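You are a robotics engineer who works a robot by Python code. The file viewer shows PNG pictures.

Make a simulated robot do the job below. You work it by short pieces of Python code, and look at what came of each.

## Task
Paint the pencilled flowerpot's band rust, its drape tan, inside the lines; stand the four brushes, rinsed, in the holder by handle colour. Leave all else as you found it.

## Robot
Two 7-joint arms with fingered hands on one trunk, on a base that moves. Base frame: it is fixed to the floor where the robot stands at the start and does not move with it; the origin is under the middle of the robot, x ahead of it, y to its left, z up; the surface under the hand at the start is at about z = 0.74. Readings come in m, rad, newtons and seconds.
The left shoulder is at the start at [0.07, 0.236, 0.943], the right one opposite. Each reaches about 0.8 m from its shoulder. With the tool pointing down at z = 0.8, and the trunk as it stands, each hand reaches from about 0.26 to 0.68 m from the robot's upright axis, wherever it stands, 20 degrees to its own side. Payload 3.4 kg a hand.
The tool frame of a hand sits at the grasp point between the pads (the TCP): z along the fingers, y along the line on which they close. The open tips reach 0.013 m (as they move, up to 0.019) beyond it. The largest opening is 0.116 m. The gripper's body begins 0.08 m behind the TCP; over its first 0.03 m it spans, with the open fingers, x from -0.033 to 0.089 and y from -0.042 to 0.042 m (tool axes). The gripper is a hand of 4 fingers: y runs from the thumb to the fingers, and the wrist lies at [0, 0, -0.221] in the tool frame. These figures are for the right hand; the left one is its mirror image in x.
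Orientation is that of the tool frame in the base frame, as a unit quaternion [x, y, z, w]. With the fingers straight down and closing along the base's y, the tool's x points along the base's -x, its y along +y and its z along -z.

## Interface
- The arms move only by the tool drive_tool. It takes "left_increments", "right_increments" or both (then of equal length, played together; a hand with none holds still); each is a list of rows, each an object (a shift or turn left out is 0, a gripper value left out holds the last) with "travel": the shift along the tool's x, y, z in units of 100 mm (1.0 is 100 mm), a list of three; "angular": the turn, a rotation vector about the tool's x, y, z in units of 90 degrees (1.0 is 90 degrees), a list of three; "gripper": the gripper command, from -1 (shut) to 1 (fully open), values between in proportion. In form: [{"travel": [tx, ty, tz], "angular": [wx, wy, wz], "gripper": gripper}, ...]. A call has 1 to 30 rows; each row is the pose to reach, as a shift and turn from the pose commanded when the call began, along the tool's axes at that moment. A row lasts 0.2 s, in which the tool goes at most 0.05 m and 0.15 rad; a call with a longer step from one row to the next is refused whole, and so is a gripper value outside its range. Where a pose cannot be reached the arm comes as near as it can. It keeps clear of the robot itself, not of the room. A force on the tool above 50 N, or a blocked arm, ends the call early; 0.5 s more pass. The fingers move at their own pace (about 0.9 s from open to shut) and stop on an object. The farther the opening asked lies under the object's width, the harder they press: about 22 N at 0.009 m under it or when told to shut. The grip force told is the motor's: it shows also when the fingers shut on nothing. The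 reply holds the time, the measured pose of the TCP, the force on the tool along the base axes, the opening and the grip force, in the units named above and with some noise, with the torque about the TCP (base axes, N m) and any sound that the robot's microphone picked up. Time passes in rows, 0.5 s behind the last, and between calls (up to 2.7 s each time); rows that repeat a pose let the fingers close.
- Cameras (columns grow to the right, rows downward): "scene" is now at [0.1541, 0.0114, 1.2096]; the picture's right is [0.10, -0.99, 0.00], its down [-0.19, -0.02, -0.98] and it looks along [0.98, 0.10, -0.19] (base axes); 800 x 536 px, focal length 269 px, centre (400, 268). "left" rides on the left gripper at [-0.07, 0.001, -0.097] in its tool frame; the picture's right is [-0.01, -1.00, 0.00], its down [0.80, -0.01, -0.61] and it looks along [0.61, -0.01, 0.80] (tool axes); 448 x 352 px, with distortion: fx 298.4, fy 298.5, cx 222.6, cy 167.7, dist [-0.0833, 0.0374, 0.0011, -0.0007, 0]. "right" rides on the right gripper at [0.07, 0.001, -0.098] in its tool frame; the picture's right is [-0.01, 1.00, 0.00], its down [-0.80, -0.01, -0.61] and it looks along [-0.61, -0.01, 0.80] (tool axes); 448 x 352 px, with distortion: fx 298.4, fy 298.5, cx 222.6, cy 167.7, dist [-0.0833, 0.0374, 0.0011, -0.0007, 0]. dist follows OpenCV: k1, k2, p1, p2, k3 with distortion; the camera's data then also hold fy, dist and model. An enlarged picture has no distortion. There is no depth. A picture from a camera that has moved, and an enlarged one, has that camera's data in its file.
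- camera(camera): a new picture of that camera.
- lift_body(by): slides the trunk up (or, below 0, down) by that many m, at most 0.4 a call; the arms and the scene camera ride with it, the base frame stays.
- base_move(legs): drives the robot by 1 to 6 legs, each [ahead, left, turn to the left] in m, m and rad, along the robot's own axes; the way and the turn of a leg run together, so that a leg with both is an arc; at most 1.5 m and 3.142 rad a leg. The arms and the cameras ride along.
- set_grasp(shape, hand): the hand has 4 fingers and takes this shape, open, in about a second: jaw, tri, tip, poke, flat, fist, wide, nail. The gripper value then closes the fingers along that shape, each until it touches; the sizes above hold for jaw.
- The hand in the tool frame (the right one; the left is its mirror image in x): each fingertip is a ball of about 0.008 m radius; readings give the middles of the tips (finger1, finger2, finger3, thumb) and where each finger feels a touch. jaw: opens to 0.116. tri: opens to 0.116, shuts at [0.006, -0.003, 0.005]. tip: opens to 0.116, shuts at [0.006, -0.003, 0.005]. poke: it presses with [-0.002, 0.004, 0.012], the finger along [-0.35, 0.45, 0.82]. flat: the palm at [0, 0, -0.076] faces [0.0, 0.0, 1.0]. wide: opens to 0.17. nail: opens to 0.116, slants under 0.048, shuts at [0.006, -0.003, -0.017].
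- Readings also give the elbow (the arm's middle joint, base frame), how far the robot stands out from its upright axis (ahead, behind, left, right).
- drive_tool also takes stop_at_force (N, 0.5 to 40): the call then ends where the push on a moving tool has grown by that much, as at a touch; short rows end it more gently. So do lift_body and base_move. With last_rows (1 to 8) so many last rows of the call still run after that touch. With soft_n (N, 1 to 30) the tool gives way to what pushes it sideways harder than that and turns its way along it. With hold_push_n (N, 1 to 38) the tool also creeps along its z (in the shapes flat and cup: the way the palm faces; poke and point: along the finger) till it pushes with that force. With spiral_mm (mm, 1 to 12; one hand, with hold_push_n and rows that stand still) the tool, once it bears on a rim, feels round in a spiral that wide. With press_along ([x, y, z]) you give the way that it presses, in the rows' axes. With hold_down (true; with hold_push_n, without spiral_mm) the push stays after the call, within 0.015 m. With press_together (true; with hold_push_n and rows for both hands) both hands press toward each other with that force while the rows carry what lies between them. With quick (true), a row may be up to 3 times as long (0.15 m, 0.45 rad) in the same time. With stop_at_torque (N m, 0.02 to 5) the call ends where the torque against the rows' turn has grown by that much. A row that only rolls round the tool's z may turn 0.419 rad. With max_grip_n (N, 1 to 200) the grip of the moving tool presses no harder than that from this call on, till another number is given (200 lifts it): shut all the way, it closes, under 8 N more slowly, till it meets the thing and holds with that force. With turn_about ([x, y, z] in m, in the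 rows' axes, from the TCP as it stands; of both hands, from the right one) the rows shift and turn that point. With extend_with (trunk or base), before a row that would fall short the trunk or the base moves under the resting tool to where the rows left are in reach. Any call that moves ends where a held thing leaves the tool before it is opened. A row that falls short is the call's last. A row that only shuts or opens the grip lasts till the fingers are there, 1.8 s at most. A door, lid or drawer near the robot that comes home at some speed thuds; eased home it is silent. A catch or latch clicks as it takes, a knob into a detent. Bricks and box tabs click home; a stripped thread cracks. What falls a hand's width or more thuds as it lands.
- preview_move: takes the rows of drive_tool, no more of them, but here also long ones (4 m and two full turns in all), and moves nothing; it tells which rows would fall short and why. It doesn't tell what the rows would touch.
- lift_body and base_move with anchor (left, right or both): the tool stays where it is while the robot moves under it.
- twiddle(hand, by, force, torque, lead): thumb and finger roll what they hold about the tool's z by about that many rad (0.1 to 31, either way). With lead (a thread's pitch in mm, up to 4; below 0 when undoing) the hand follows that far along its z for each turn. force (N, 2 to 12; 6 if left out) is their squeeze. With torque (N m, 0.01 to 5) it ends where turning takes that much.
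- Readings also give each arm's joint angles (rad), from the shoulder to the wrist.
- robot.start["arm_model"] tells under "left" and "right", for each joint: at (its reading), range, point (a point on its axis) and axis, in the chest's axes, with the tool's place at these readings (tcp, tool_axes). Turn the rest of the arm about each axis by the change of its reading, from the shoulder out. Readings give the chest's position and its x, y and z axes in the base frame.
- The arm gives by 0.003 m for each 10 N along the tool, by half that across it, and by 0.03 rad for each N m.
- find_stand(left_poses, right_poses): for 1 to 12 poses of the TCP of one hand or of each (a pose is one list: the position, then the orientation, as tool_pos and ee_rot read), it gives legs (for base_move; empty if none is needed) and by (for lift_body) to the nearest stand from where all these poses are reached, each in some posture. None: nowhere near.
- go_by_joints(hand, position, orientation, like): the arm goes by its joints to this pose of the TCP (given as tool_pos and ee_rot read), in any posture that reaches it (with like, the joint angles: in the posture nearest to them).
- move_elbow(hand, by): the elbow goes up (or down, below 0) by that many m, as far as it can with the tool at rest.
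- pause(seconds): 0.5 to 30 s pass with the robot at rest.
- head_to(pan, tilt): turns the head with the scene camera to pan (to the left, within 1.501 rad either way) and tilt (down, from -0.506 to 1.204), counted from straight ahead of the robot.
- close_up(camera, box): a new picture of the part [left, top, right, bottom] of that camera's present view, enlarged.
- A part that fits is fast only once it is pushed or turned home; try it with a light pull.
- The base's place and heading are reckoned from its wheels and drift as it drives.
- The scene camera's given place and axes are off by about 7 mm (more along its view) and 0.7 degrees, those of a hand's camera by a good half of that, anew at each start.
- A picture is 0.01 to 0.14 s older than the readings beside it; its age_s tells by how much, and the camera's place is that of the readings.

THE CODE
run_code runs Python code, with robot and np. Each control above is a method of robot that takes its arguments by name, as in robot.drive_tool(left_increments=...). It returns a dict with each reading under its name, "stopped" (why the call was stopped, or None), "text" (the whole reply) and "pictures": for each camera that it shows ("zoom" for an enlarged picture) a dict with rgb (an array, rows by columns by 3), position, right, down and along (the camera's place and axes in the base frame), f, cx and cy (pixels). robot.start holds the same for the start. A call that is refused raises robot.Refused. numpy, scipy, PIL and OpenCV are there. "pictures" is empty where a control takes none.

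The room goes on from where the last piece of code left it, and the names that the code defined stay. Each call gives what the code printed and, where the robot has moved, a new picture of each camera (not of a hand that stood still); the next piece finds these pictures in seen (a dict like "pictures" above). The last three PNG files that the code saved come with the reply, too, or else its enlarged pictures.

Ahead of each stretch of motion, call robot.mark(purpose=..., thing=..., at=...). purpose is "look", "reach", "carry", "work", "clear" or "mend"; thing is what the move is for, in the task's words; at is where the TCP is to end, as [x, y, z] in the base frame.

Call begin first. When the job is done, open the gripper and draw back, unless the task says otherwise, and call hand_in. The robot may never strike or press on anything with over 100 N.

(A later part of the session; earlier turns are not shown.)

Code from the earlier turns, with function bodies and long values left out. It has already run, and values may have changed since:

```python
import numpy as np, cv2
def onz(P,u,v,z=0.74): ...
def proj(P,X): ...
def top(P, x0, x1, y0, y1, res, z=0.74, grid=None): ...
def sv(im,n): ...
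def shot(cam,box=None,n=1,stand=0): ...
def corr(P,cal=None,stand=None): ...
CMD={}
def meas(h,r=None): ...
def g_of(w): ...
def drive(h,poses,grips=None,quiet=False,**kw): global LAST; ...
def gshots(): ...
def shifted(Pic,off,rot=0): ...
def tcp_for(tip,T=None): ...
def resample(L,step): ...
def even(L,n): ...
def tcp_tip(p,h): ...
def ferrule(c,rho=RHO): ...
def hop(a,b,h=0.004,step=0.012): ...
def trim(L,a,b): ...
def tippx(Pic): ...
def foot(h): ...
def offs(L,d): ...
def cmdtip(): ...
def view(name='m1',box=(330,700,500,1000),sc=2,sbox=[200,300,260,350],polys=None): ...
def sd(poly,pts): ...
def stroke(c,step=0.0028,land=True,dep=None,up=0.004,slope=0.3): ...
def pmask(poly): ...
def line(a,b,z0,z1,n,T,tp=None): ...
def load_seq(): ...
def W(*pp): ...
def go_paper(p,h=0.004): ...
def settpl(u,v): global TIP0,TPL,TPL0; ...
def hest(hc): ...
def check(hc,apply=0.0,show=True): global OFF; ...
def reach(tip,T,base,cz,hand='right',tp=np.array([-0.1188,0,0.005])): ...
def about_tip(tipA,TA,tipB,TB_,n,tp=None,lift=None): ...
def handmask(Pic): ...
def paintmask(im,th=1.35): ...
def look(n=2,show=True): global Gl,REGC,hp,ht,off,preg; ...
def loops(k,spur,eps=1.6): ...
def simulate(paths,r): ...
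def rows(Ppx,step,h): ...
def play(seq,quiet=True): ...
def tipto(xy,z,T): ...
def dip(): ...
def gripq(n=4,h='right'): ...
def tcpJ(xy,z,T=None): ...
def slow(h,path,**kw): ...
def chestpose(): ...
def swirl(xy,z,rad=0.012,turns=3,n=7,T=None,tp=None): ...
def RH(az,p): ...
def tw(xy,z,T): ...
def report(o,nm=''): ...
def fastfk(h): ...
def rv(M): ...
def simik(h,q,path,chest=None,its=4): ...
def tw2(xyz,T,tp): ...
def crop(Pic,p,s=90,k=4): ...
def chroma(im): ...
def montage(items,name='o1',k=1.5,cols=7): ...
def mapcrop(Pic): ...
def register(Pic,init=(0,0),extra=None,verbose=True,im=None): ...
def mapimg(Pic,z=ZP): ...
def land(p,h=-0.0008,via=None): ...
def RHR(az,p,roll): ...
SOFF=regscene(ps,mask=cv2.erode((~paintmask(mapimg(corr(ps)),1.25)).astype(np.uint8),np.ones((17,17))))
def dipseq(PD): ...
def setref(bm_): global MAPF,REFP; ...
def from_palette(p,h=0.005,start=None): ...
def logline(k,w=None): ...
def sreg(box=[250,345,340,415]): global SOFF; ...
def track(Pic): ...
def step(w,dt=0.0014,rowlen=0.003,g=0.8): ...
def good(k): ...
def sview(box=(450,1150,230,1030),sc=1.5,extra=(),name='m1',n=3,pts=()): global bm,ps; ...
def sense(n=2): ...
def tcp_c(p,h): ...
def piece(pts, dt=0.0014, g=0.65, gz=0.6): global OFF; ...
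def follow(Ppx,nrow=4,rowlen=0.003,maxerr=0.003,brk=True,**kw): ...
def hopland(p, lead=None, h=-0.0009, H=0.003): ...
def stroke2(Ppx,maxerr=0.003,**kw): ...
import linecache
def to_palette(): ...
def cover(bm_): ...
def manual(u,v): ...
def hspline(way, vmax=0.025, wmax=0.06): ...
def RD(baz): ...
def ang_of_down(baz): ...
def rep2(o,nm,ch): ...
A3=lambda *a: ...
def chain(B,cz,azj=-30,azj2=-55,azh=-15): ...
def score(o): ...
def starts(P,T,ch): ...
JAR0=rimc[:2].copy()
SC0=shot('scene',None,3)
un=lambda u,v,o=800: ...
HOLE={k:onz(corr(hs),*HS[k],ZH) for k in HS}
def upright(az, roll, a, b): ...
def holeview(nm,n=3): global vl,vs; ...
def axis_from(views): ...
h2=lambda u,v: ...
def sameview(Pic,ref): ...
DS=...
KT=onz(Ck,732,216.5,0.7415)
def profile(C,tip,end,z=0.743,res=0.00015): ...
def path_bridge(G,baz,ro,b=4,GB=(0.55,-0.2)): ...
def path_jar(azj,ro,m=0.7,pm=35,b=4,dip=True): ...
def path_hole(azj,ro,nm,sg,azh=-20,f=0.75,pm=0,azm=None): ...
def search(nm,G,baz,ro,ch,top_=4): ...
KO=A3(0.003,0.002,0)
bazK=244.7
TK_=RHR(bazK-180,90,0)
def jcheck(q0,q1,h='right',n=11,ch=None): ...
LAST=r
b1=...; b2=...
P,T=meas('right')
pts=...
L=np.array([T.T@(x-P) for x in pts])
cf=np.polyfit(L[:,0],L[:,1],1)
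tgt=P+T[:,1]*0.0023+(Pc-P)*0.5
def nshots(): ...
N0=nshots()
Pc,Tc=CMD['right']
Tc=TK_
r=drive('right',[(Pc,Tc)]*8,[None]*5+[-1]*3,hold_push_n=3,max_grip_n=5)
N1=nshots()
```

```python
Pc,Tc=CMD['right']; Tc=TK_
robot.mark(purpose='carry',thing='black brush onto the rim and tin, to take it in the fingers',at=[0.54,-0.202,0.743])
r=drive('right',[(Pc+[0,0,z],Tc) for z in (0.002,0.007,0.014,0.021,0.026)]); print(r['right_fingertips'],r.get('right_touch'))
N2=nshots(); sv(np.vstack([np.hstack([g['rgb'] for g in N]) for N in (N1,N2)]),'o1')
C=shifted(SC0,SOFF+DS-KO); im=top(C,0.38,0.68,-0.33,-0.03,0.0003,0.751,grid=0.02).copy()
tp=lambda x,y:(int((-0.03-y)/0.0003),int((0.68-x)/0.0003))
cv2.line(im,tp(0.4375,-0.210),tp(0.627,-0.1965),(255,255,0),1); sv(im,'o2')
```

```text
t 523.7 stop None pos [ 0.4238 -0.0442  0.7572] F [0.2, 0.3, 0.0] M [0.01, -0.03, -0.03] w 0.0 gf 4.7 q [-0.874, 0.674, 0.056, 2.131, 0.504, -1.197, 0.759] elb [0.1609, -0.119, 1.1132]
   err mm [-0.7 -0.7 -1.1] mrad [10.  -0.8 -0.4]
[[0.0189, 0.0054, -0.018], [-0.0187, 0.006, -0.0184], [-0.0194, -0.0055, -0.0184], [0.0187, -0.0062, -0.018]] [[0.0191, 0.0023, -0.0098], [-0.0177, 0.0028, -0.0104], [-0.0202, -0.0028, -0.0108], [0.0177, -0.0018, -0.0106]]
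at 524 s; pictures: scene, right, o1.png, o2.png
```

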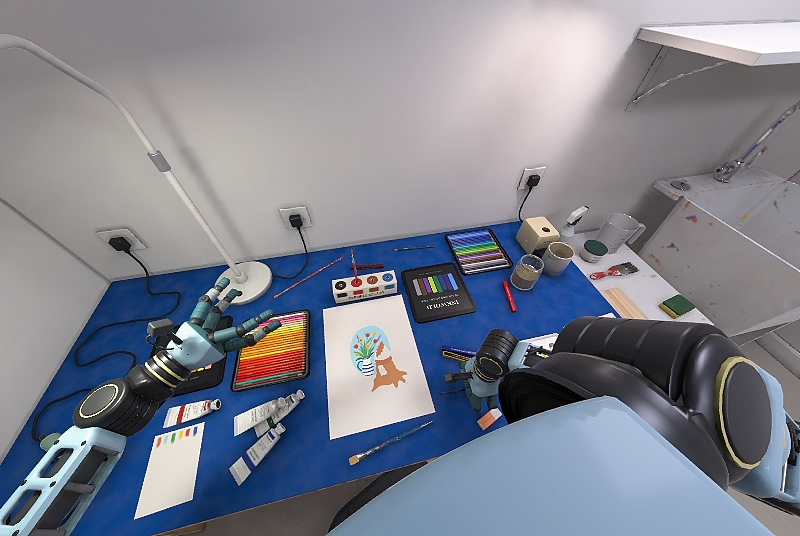

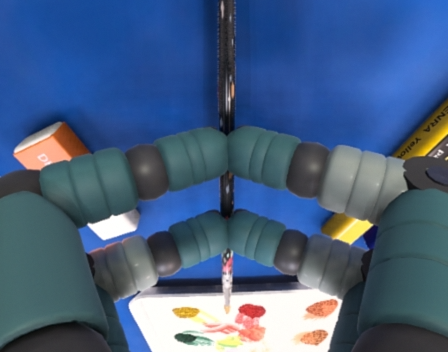

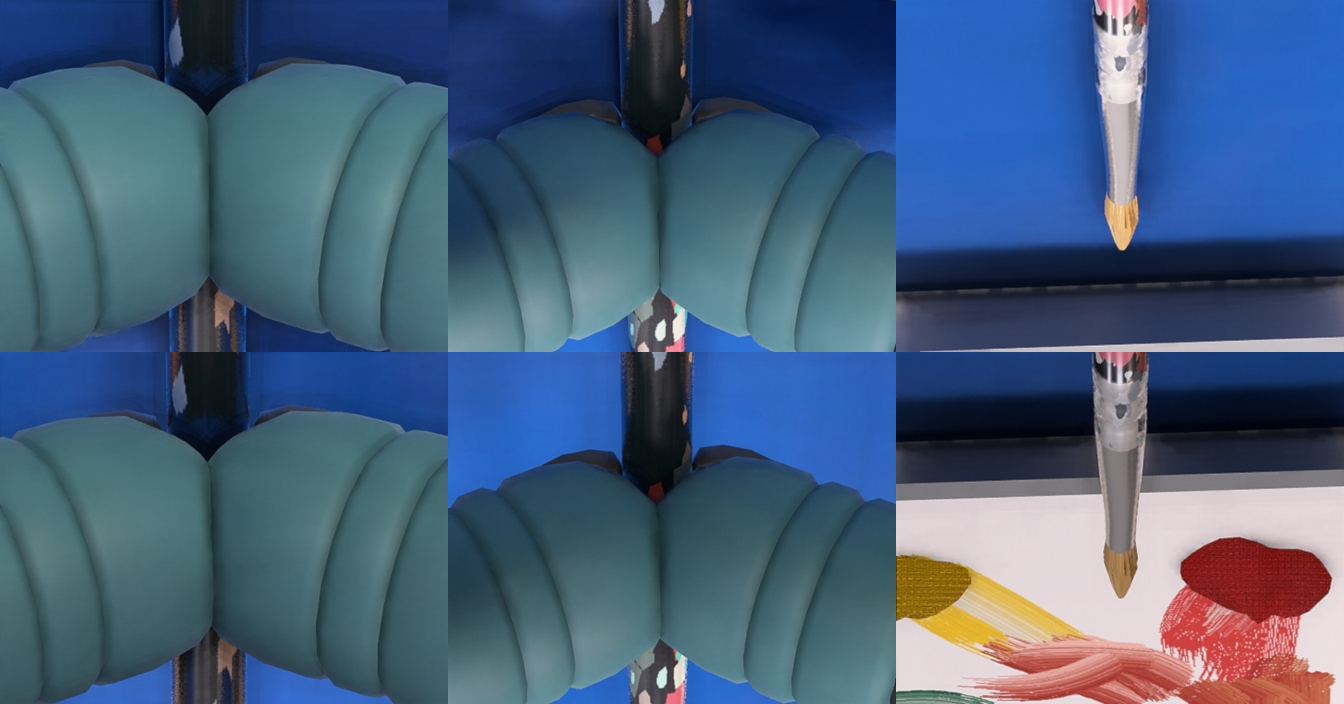

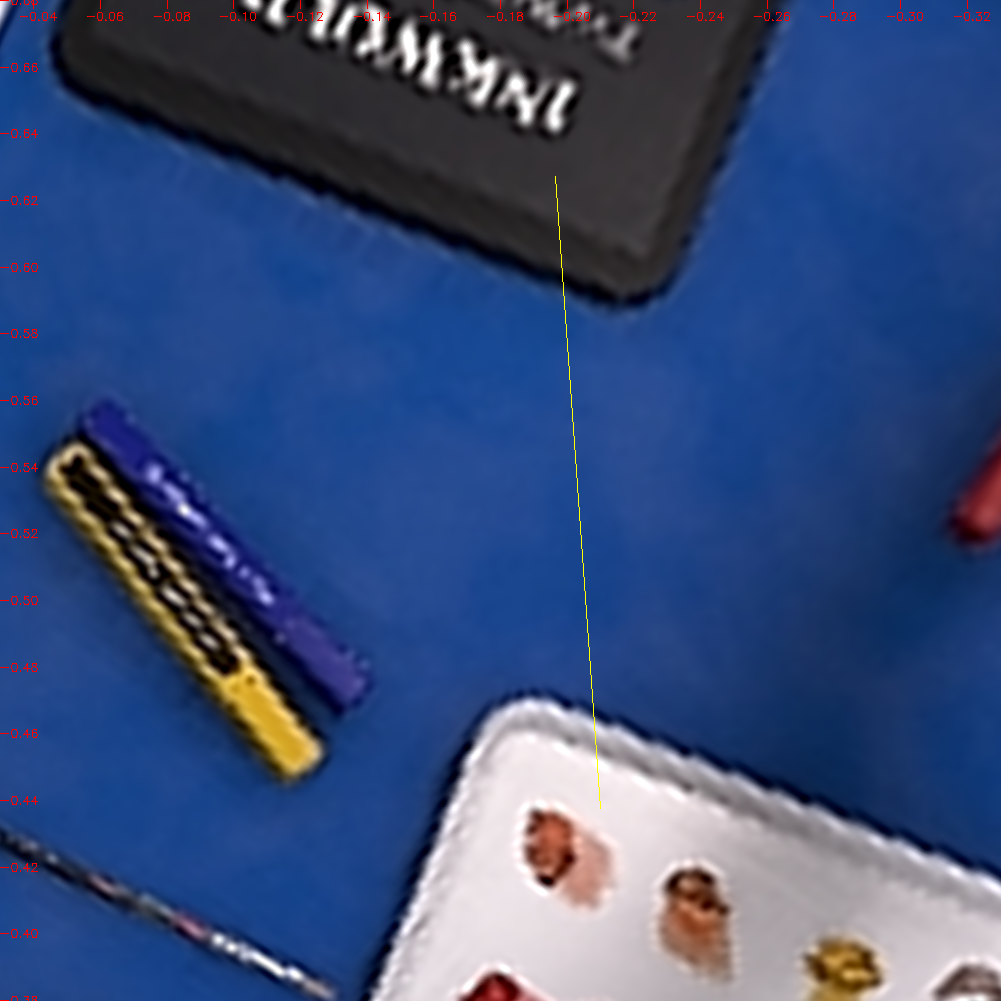

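```python
Pc,Tc=CMD['right']; hb=(4,91.2,0); TB=RHR(*hb); tipN=A3(-0.0995,0,-0.0099); PBr=A3(0.4385,-0.210,0.7533)-TB@tipN; print(PBr)
p=hspline([(Pc,(bazK-180,90,0)),(A3(0.475,-0.11,0.762),(37,90,0)),(PBr+[-0.004,0.006,0.014],(6,91,0)),(PBr+[0,0,0.005],hb)],vmax=0.015,wmax=0.06); rep2(simik('right',LAST['right_joint angles'],p),'',None)
r=slow('right',p); print(r['right_fingertips'],r.get('right_touch'))
N3=nshots(); sv(np.vstack([np.hstack([g['rgb'] for g in N]) for N in (N2,N3)]),'o1')
```

```text
[ 0.53752903 -0.20307522  0.7413184 ]
               n 20 step 0.05 margin 0.29(j1) q4 1.50..2.13 err 0.0000 elbz 1.05 end [-0.3   0.59  0.27  1.5   0.64 -1.39  1.23] [ 0.26 -0.11  1.05]
t 528.1 stop None pos [ 0.5368 -0.2034  0.7427] F [0.4, 0.4, -0.6] M [-0.01, -0.01, 0.01] w 0.0 gf 5.4 q [-0.309, 0.583, 0.284, 1.497, 0.646, -1.386, 1.216] elb [0.2608, -0.1052, 1.0499]
   err mm [-0.7 -0.3 -3.6] mrad [10.8 -2.5  0.1]
[[0.0189, 0.0054, -0.018], [-0.0187, 0.006, -0.0184], [-0.0194, -0.0055, -0.0184], [0.0187, -0.0062, -0.018]] [[0.0211, 0.0026, -0.0097], [-0.0159, 0.0033, -0.0095], [-0.0197, -0.0034, -0.0102], [0.0167, -0.0035, -0.0098]]
at 528 s; pictures: scene, right, left, o1.png
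```

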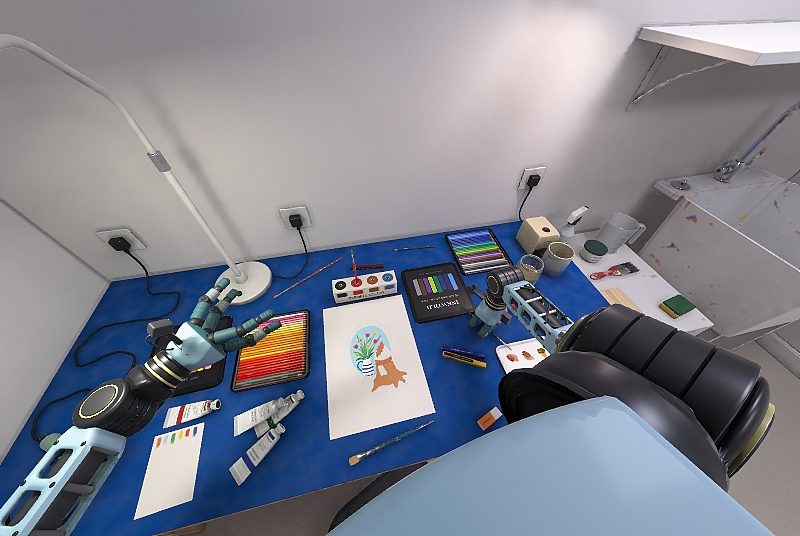

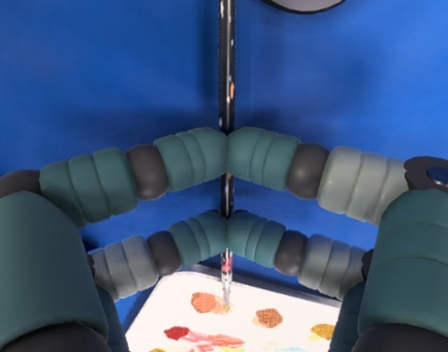

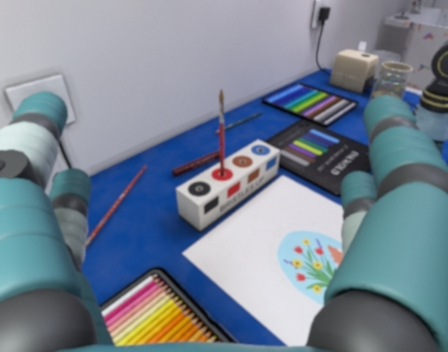

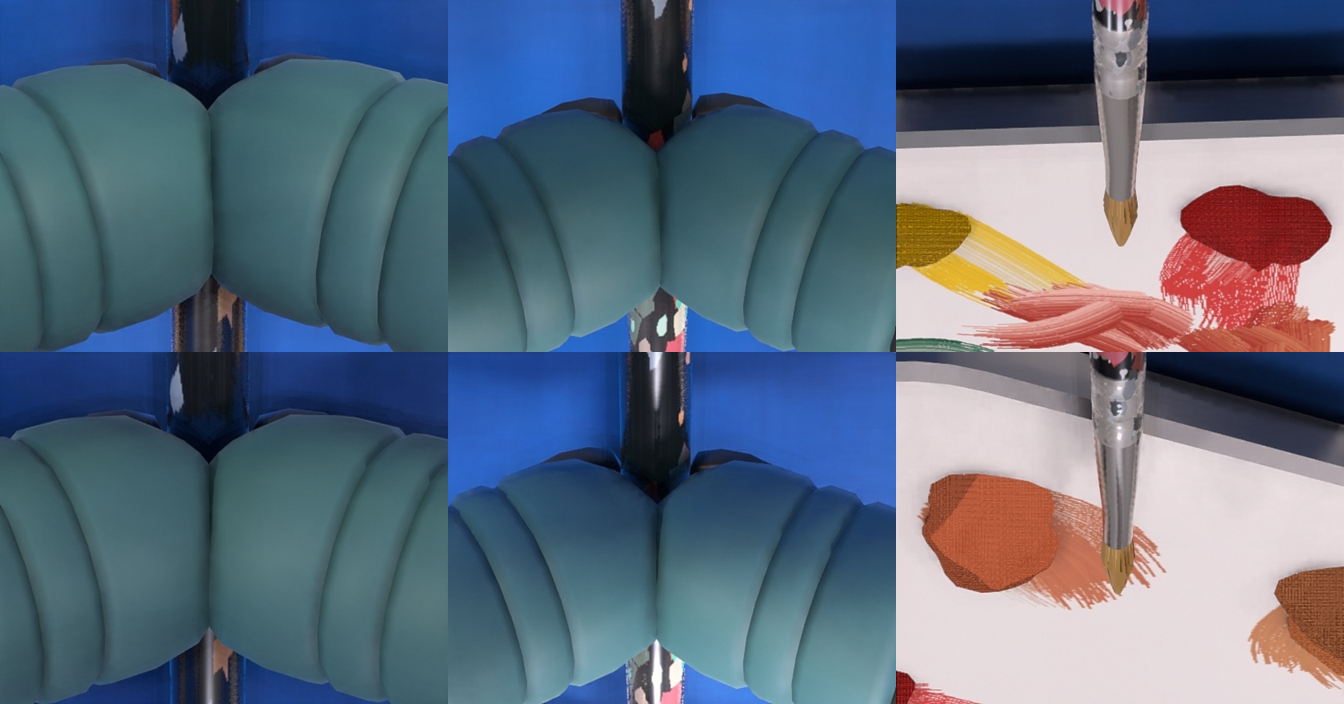

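```python
b3=shot('scene',[452,292,532,362],3); sv(b3['rgb'],'o2')
P,T=meas('right'); print('tip',P+T@tipN,'end',P+T@A3(0.0905,0,-0.0099)); b4=shot('right',[150,0,400,196],2); print('tin edge',[onz(corr(b4),u,v,0.746).round(4) for u,v in ((205,2),(275,22))]); sv(b4['rgb'],'o1')
```

```text
tip [ 0.43774168 -0.21046437  0.75435346] end [ 0.62724506 -0.19715168  0.75100114]
tin edge [array([ 0.5947, -0.2094,  0.746 ]), array([ 0.5927, -0.2207,  0.746 ])]
at 528 s; pictures: o2.png, o1.png
```

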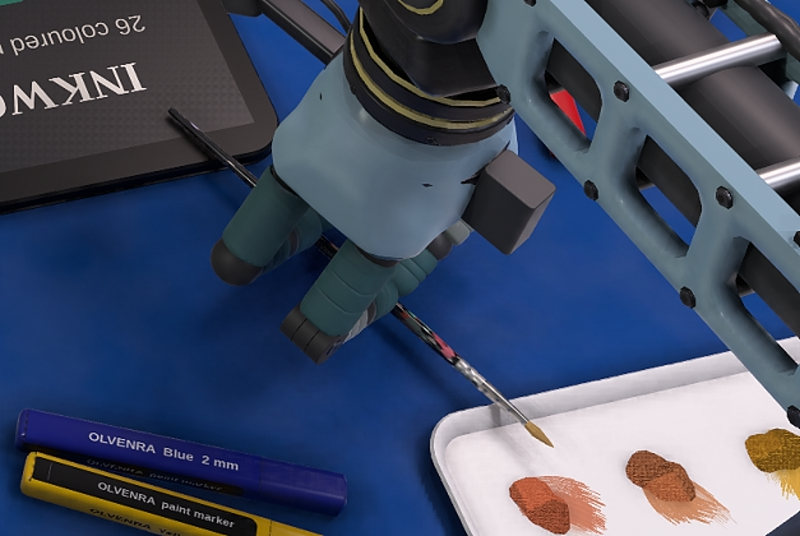

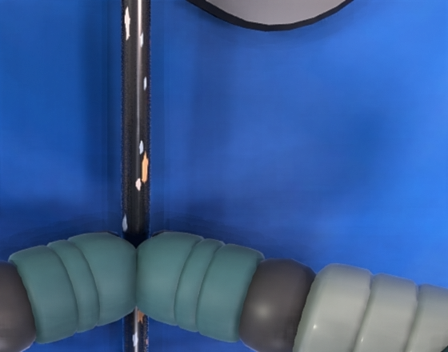

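```python
Pc,Tc=CMD['right']; P1=Pc-[0,0,0.0012]; g=g_of(0.022)
r=drive('right',[(Pc-[0,0,0.0008],Tc),(P1,Tc),(P1,Tc),(P1,Tc),(P1,Tc)],[None,None,None,g,g]); print(r.get('sound'))
P,T=meas('right'); P2=P+TB[:,0]*0.0125; P2[2]=0.766
robot.mark(purpose='reach',thing='the black brush on the bridge',at=[float(P2[0]),float(P2[1]),0.7555])
r=drive('right',[(P1+(P2-P1)*s_,Tc) for s_ in (0.1,0.45,0.85,1)],quiet=True)
r=robot.set_grasp(shape='jaw',hand='right'); LAST=r
r=drive('right',[(P2,Tc)]*3,g_of(0.0135)); print(r['right_fingertips'])
b1=shot('right',[160,190,300,300],2); b2=shot('right',[160,0,300,110],2); b3=shot('scene',[452,292,532,362],3); sv(b3['rgb'],'o2')
sv(cv2.resize(np.hstack([b1['rgb'],b2['rgb']]),None,fx=2,fy=2,interpolation=cv2.INTER_CUBIC),'o1')
```

```text
t 530.0 stop None pos [ 0.5377 -0.203   0.7416] F [-0.4, 0.0, 0.3] M [0.01, 0.04, -0.01] w 0.022 gf 0.0 q [-0.305, 0.583, 0.281, 1.491, 0.644, -1.381, 1.215] elb [0.2658, -0.1055, 1.0505]
   err mm [ 0.2  0.1 -3.5] mrad [ 6.9 -4.7  0.2]
None
t 534.5 stop None pos [ 0.5493 -0.2021  0.7624] F [-0.1, -0.1, 0.5] M [0.0, -0.01, 0.0] w 0.012 gf 0.1 q [-0.288, 0.602, 0.29, 1.538, 0.653, -1.445, 1.239] elb [0.2698, -0.1086, 1.0518]
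   err mm [-0.9  0.  -3.6] mrad [ 6.9 -2.7  2.2]
[[0.0186, 0.0146, 0.0047], [-0.019, 0.0141, 0.0054], [-0.0192, -0.0147, 0.0055], [0.0188, -0.0136, 0.0059]]
at 535 s; pictures: scene, right, o2.png, o1.png
```

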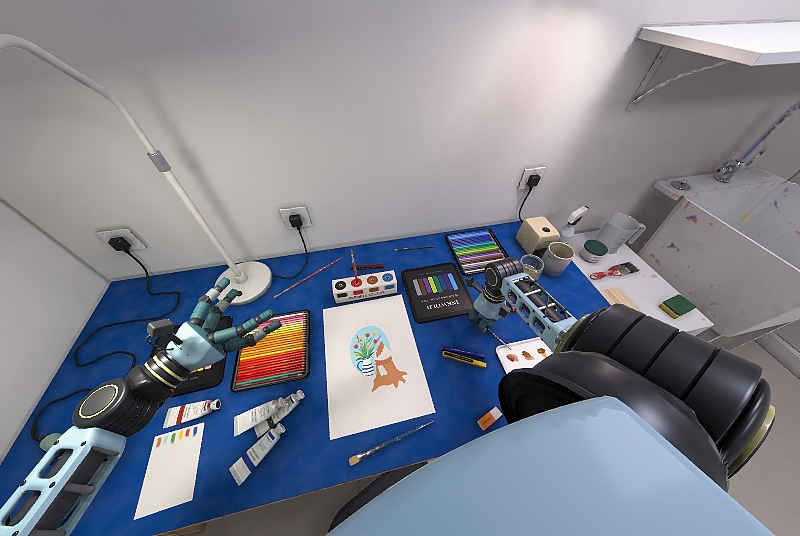

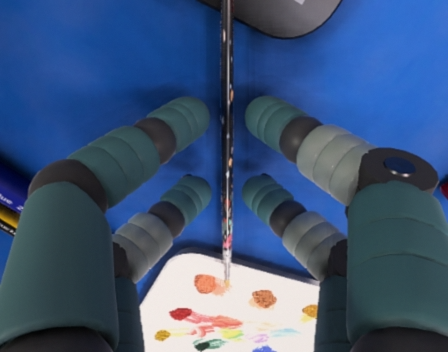

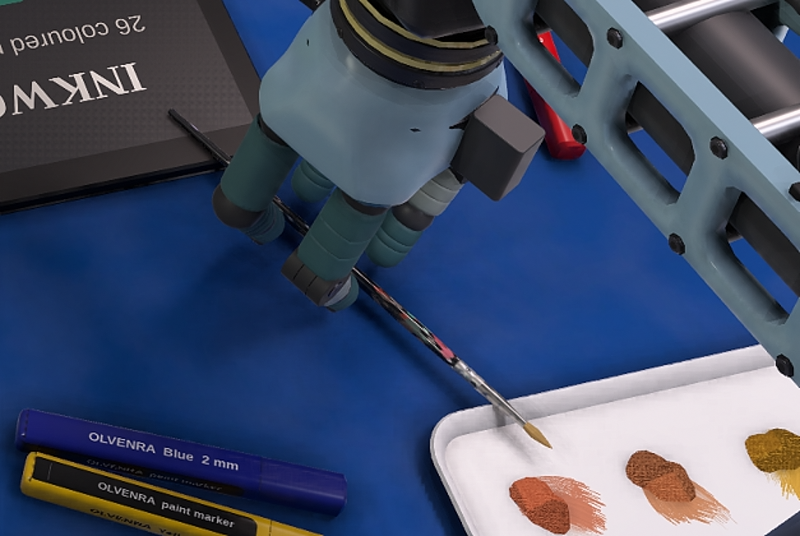

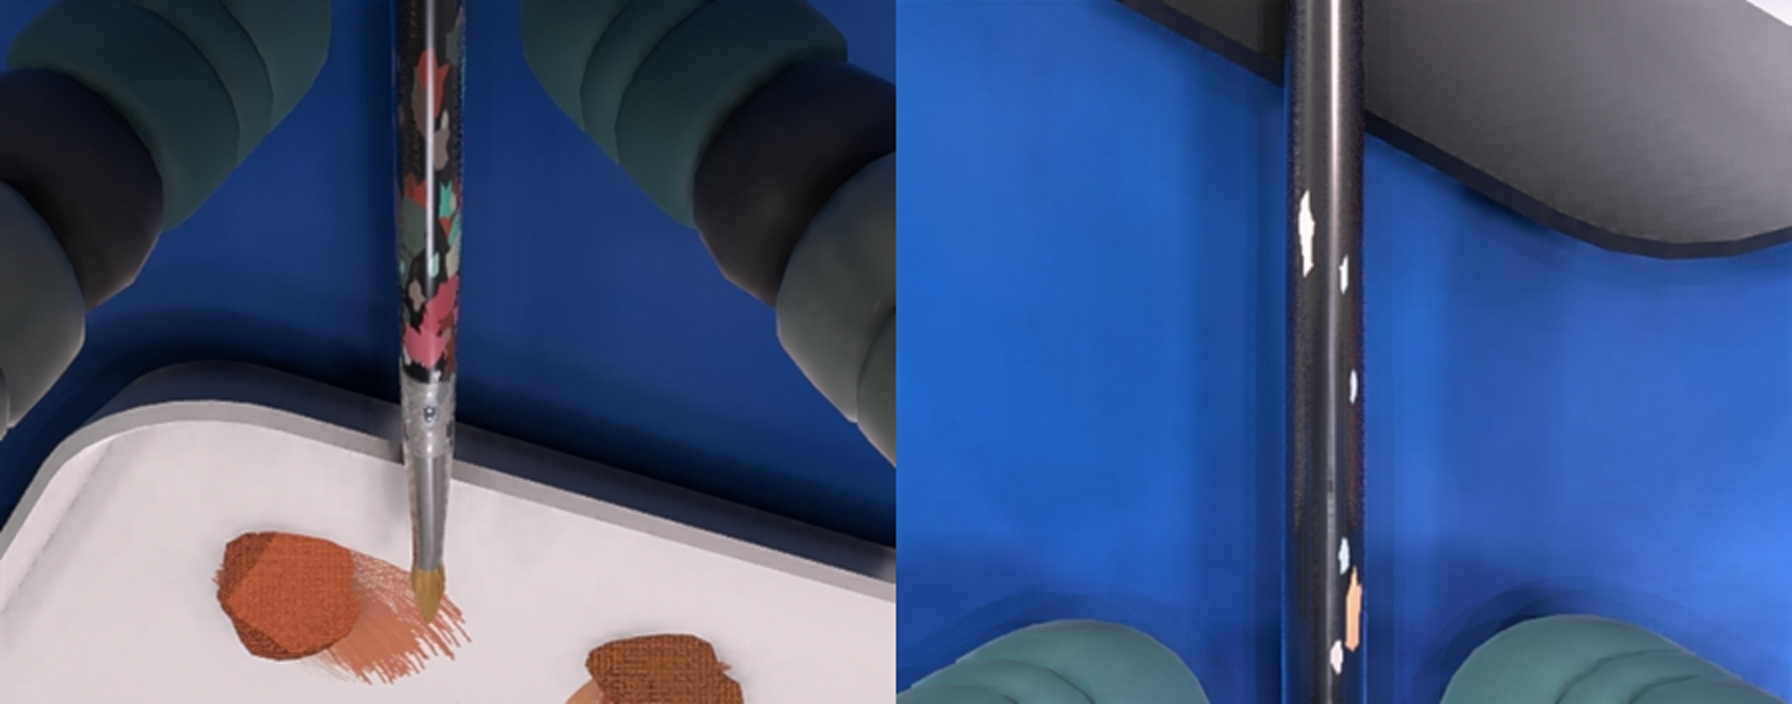

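```python
Pc,Tc=CMD['right']; P,T=meas('right')
L=np.array([T.T@(x-P) for x in (onz(corr(b1),*h2(429,622),0.7532),onz(corr(b1),*h2(430,20),0.7518),onz(corr(b2),*h2(1324-896,690),0.7508),onz(corr(b2),*h2(1324-896,20),0.750))]); print(L.round(4))
yo=np.polyval(np.polyfit(L[:,0],L[:,1],1),0); P1=Pc+Tc[:,1]*yo; P1[2]=0.7553+0.0035
r=drive('right',[(Pc+(P1-Pc)*s_,Tc) for s_ in (0.25,0.6,0.87,1,1)],stop_at_force=2.5); print(r['right_fingertips'])
G0=gshots(); sv(np.hstack([g['rgb'] for g in G0]),'o1')
print([round(robot.camera(camera='right')['pictures']['right']['position'][2],4) for _ in range(5)])
```

```text
[[-0.1104  0.0004  0.0112]
 [-0.0265  0.0005  0.0111]
 [ 0.0178  0.0003  0.0113]
 [ 0.0549  0.0003  0.0114]]
t 535.7 stop None pos [ 0.5498 -0.203   0.7559] F [-0.6, 0.2, 0.3] M [0.03, -0.03, -0.03] w 0.0124 gf 0.1 q [-0.272, 0.597, 0.278, 1.506, 0.646, -1.426, 1.23] elb [0.2703, -0.107, 1.0514]
   err mm [-0.4 -0.5 -2.9] mrad [ 6.9 -2.7  2.2]
[[0.0186, 0.0146, 0.0047], [-0.0188, 0.0151, 0.005], [-0.0192, -0.0147, 0.0055], [0.0188, -0.015, 0.005]]
[np.float64(0.8504), np.float64(0.8504), np.float64(0.8504), np.float64(0.8504), np.float64(0.8504)]
at 536 s; pictures: scene, right, o1.png
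```

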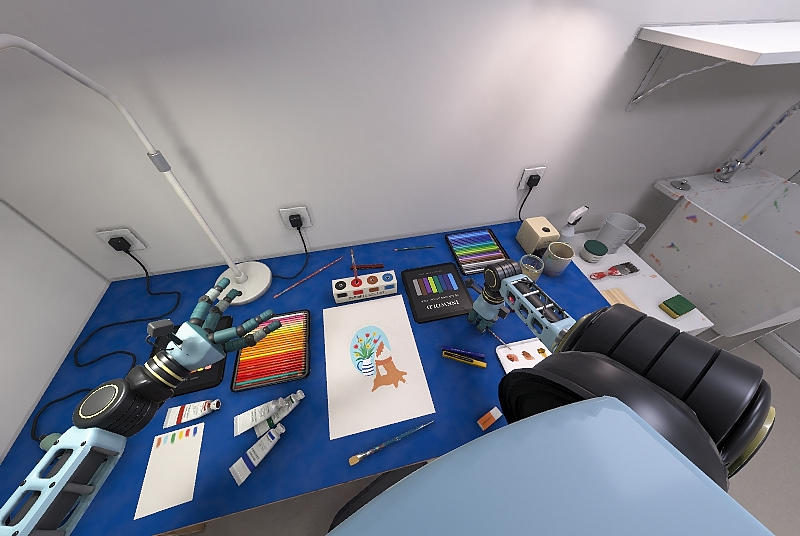

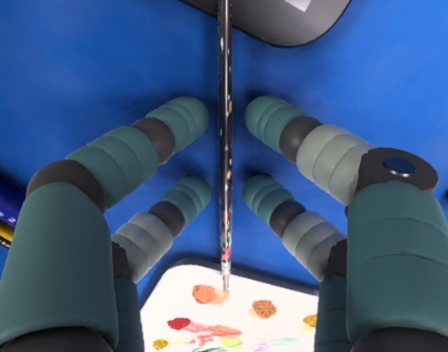

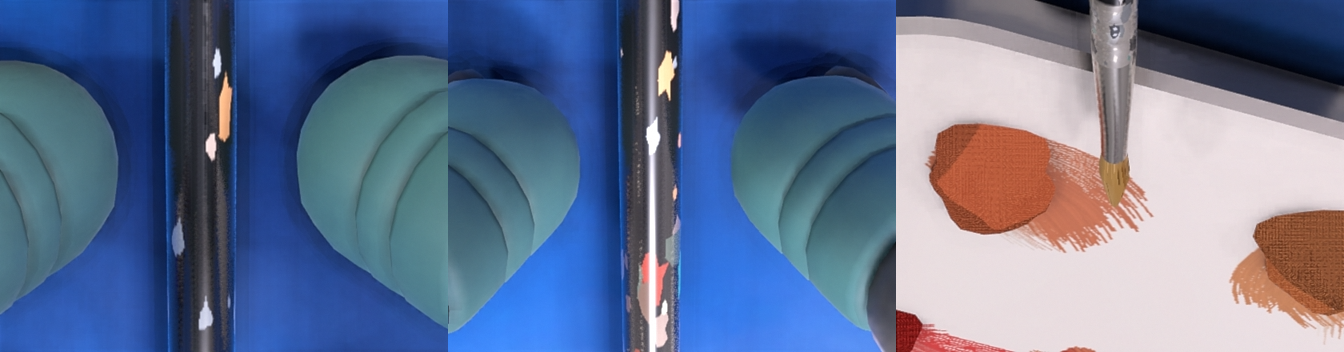

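```python
Pc,Tc=CMD['right']; P1=Pc-[0,0,0.0006]
r=drive('right',[(P1,Tc)]*4,[None,-1,-1,-1],max_grip_n=3); print(r['right_fingertips'],r.get('right_touch')); gripq()
G1=gshots(); sv(np.vstack([np.hstack([g['rgb'] for g in G]) for G in (G0,G1)]),'o1')
```

```text
t 537.1 stop None pos [ 0.549  -0.203   0.7545] F [0.4, 0.4, 0.0] M [-0.03, -0.02, 0.02] w 0.0018 gf 3.2 q [-0.272, 0.595, 0.276, 1.504, 0.646, -1.424, 1.229] elb [0.2711, -0.1087, 1.0485]
   err mm [-1.2 -0.5 -3.7] mrad [ 6.9 -2.7  2.2]
[[0.0195, 0.0084, 0.0056], [-0.0188, 0.0084, 0.0055], [-0.0184, -0.0086, 0.0048], [0.0191, -0.0091, 0.0045]] [[0.0188, 0.0022, 0.0056], [-0.0184, 0.0032, 0.004], [-0.0192, -0.0025, 0.0037], [0.0188, -0.0037, 0.0043]]
w 0.0018 z offsets mm [np.float64(0.0), np.float64(-1.5), np.float64(-1.1), np.float64(-0.2)] tips y [ 8.4  8.4 -8.6 -9.1]
at 537 s; pictures: scene, right, o1.png
```

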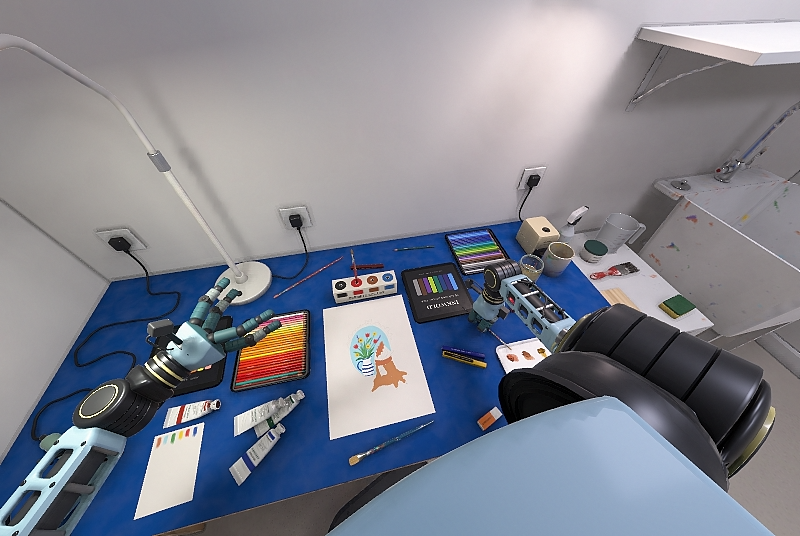

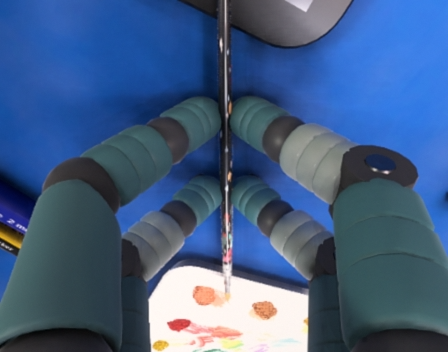

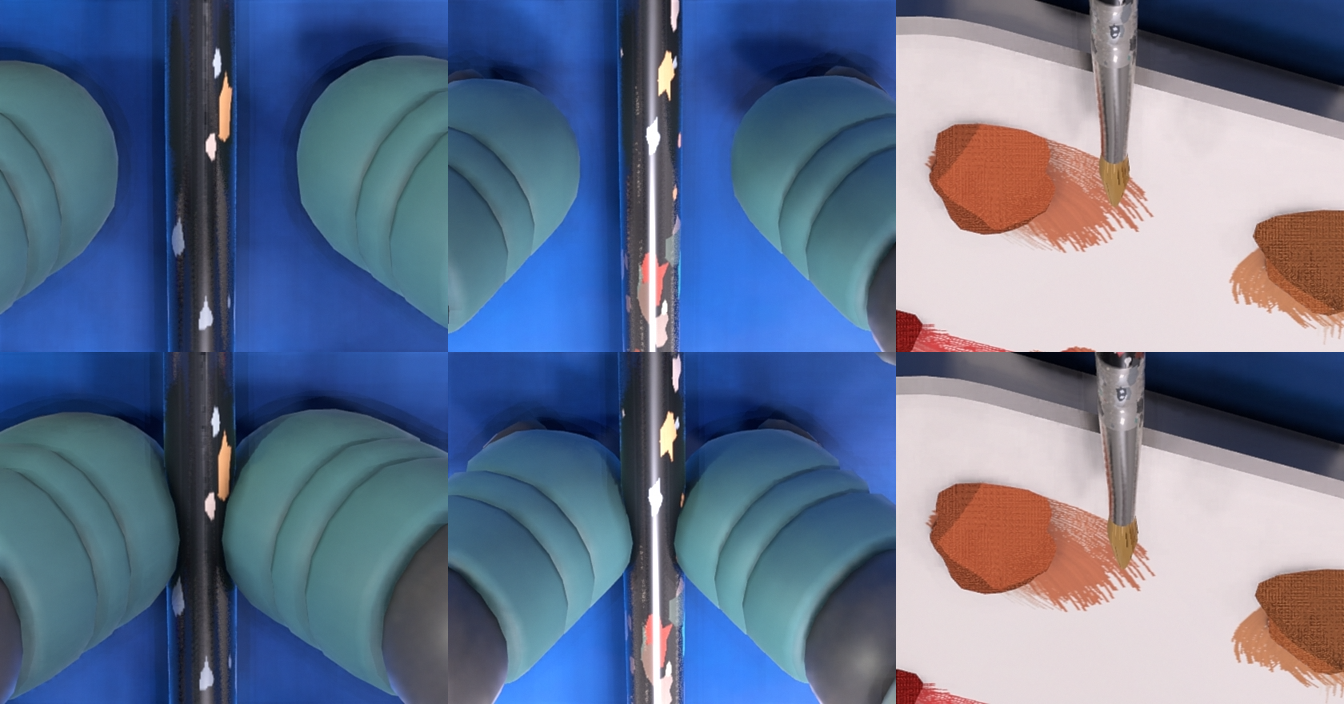

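```python
Pc,Tc=CMD['right']
robot.mark(purpose='carry',thing='black brush to the water jar',at=[0.586,-0.444,0.972])
r=drive('right',[(Pc+[0,0,z],Tc) for z in (0.0015,0.005,0.011,0.018,0.024)]); gripq(); print(r.get('right_touch'))
G2=gshots(); sv(np.vstack([np.hstack([g['rgb'] for g in G]) for G in (G1,G2)]),'o1')
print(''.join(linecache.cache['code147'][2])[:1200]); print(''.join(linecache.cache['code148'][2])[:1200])
```

```text
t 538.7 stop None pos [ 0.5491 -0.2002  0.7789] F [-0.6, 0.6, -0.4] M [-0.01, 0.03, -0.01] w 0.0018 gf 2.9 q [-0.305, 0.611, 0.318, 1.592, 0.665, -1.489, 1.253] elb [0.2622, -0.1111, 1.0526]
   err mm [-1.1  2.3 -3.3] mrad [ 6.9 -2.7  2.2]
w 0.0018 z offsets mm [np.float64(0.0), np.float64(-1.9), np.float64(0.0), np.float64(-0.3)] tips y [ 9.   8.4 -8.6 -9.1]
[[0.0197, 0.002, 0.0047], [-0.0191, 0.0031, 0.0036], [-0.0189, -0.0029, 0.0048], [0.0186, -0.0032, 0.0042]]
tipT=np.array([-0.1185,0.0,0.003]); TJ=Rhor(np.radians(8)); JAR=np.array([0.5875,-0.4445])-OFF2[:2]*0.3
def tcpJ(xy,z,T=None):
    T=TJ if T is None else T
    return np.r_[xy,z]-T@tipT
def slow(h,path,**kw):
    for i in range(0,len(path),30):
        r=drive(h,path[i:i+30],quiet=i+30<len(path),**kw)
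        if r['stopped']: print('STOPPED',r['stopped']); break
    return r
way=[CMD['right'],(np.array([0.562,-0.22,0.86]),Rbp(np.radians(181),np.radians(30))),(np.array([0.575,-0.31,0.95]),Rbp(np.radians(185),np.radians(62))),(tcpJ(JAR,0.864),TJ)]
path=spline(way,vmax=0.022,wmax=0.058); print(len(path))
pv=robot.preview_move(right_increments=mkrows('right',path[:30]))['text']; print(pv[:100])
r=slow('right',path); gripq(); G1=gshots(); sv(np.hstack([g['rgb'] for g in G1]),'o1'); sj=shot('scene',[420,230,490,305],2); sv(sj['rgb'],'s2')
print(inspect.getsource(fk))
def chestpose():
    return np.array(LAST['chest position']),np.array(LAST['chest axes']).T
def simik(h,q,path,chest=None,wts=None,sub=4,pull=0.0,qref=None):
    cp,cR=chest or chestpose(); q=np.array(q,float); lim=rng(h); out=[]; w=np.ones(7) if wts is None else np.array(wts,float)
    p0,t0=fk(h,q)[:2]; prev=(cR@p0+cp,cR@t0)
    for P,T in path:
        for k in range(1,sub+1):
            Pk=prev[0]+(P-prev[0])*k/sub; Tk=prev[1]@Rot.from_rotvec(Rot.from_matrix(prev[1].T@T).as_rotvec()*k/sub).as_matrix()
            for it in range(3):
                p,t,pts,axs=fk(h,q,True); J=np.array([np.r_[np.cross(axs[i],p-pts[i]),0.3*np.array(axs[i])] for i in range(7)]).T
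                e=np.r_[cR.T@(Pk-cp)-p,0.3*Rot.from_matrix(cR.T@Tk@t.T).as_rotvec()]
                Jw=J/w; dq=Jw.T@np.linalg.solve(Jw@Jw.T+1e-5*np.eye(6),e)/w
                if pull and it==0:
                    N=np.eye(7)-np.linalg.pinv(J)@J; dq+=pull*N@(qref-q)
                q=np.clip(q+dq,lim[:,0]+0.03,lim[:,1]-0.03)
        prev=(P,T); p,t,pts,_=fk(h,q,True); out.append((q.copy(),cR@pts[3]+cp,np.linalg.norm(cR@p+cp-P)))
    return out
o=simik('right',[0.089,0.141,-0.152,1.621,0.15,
at 539 s; pictures: scene, right, o1.png
```

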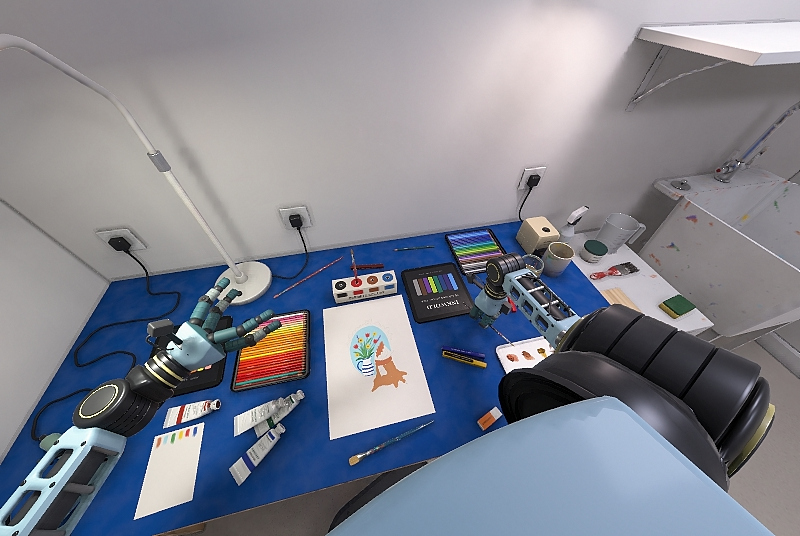

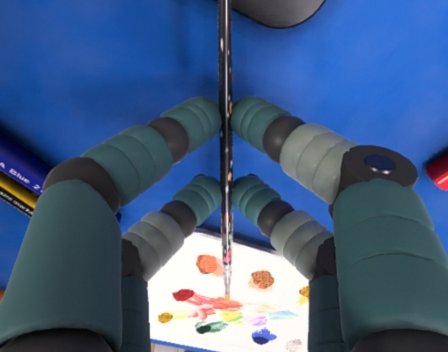

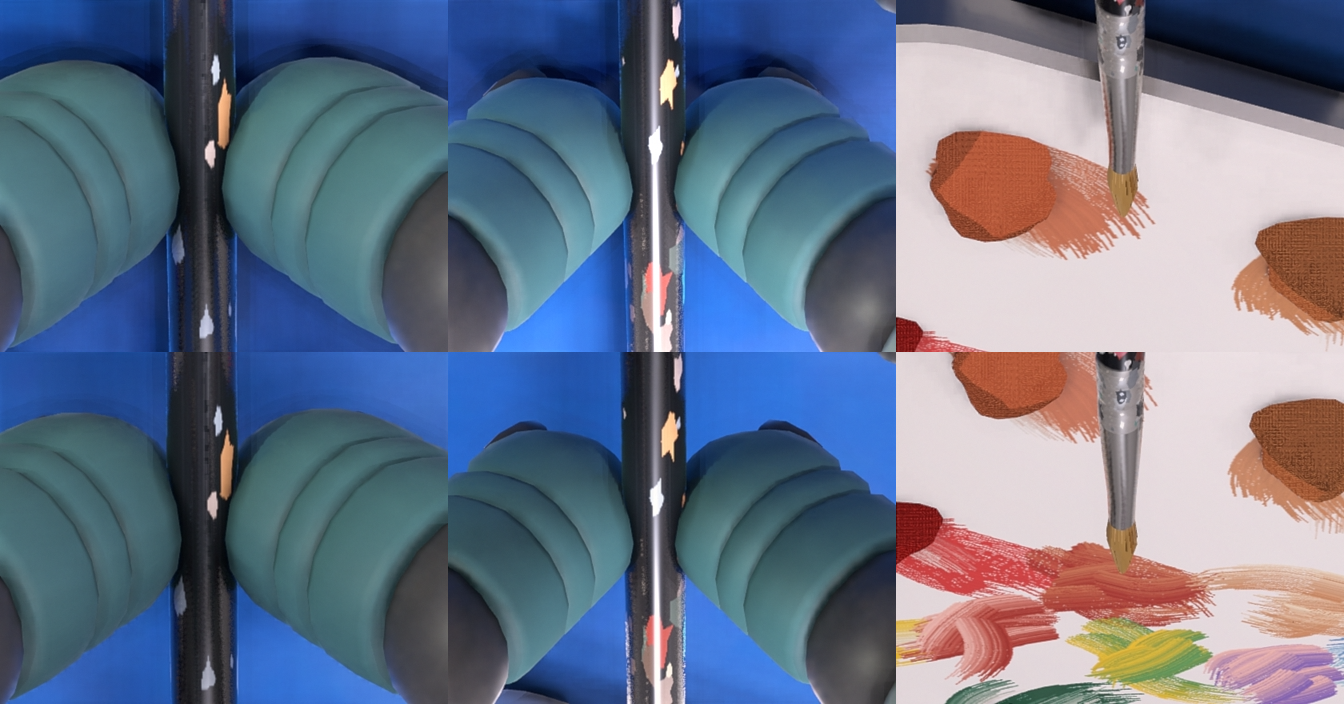

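```python
tipT=A3(-0.1105,0.0003,0.003); endT=A3(0.0795,0,0.0055); JAR=(JAR0+DS[:2]-KO[:2]); print(JAR)
q0=LAST['right_joint angles']; Pc,Tc=CMD['right']; ch=chestpose(); ch2=(ch[0]-[0,0,0.07],ch[1]); res=[]
for azj in (-45,-55,-65):
  for m,pm_ in ((0.5,35),(0.7,35),(0.9,45),(0.7,50)):
    j=(azj,0,0); PJ=tcpJ(JAR,0.86,RHR(*j))
    p1=hspline([(Pc,hb),(A3(0.555,-0.225,0.85),(4+(azj-4)*m*0.35,90-(90-pm_)*0.45,0)),(A3(0.572,-0.33,0.945),(4+(azj-4)*m,pm_*0.8,0)),(PJ,j)],vmax=0.024,wmax=0.06)
    o1=simik('right',q0,p1,ch,its=3); PD_=PJ-[0,0,0.07]
    o2=simik('right',o1[-1][0],hspline([(PD_,j),(PD_-[0,0,0.02],j),(PJ,j)]),ch2,its=3)
    for pm2,azm in ((0,-35),(15,-35),(22,-35),(15,-15)):
        hh=(-20,0,-180); PH=HOLE['black']-KO+[0,0,0.012]-RHR(*hh)@endT
        p3=hspline([(PJ,j),(A3(0.72,-0.14,0.975),(azm,pm2,-135)),(PH+[-0.05,0.0,0.035],(-20,0,-178)),(PH,hh),(PH-[0,0,0.052],hh)],vmax=0.026,wmax=0.06)
        o3=simik('right',o2[-1][0],p3,ch2,its=3); s3=[score(o) for o in (o1,o2,o3)]; res.append((min(s3),azj,m,pm_,pm2,azm,np.round(s3,2),o1[-1][0].round(2),o3[-1][0].round(2),len(p1),len(p3)))
res.sort(key=lambda x:-x[0])
for x in res[:8]: print(*x[1:])
```

```text
[ 0.58588468 -0.4439467 ]
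-55 0.7 50 15 -35 [0.35 0.38 0.34] [-0.13  0.14  0.96  1.52  0.23  0.01  1.52] [ 0.4   0.21 -0.85  1.1  -1.31 -1.01  0.37] 34 64
-55 0.9 45 15 -35 [0.34 0.38 0.34] [-0.12  0.13  0.97  1.52 -0.1   0.01  1.85] [ 0.47  0.26 -0.99  1.1  -1.2  -1.08  0.39] 35 64
-45 0.9 45 15 -35 [0.4  0.4  0.33] [-0.4   0.37  0.79  1.47  0.58  0.13  1.53] [ 0.42  0.22 -0.88  1.1  -1.29 -1.03  0.37] 34 63
-45 0.7 50 15 -35 [0.4  0.4  0.33] [-0.46  0.42  0.74  1.47  0.95  0.18  1.23] [ 0.34  0.15 -0.71  1.1  -1.44 -0.93  0.35] 33 63
-45 0.7 35 15 -35 [0.39 0.34 0.33] [-0.5   0.46  0.7   1.47  1.13  0.22  1.11] [ 0.31  0.1  -0.62  1.1  -1.53 -0.88  0.34] 33 63
-45 0.9 45 22 -35 [0.4  0.4  0.32] [-0.4   0.37  0.79  1.47  0.58  0.13  1.53] [ 0.49  0.27 -1.04  1.1  -1.16 -1.1   0.4 ] 34 66
-45 0.7 50 22 -35 [0.4  0.4  0.32] [-0.46  0.42  0.74  1.47  0.95  0.18  1.23] [ 0.43  0.23 -0.9   1.1  -1.28 -1.03  0.37] 33 66
-45 0.7 35 22 -35 [0.39 0.34 0.32] [-0.5   0.46  0.7   1.47  1.13  0.22  1.11] [ 0.39  0.2  -0.82  1.1  -1.34 -1.    0.36] 33 66
at 539 s; pictures: none, as the robot has not moved
```

```python
azj,m,pm_=-45,0.9,45; j=(azj,0,0); TJ=RHR(*j); PJ=tcpJ(JAR,0.863,TJ)
p1=hspline([(Pc,hb),(A3(0.555,-0.225,0.85),(4+(azj-4)*m*0.35,90-(90-pm_)*0.45,0)),(A3(0.572,-0.33,0.948),(4+(azj-4)*m,pm_*0.8,0)),(PJ,j)],vmax=0.024,wmax=0.06)
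tips=np.array([P+T@tipT for P,T in p1]); dj=np.linalg.norm(tips[:,:2]-JAR,axis=1); print('tip z near jar',tips[dj<0.06,2].min().round(3),'lowest',tips[:,2].min().round(3))
r=slow('right',p1); gripq(); G1=gshots(); sv(np.vstack([np.hstack([g['rgb'] for g in G]) for G in (G2,G1)]),'o1')
uv=proj(robot.camera(camera='scene')['pictures']['scene'],np.r_[JAR,0.84]); sj=shot('scene',[uv[0]-30,uv[1]-25,uv[0]+30,uv[1]+35],3); sv(sj['rgb'],'s2')
```

```text
tip z near jar 0.862 lowest 0.783
t 546.8 stop None pos [ 0.582  -0.4437  0.9697] F [0.0, -0.7, -0.2] M [0.0, -0.03, -0.01] w 0.0012 gf 2.4 q [-0.414, 0.374, 0.791, 1.466, 0.602, 0.129, 1.527] elb [0.2232, -0.0677, 1.0359]
   err mm [-2.  -2.1 -3.8] mrad [8.2 1.2 0.5]
w 0.0012 z offsets mm [np.float64(-1.1), np.float64(0.0), np.float64(-0.9), np.float64(-0.2)] tips y [ 9.   8.4 -8.6 -9.1]
at 547 s; pictures: scene, right, o1.png, s2.png
```

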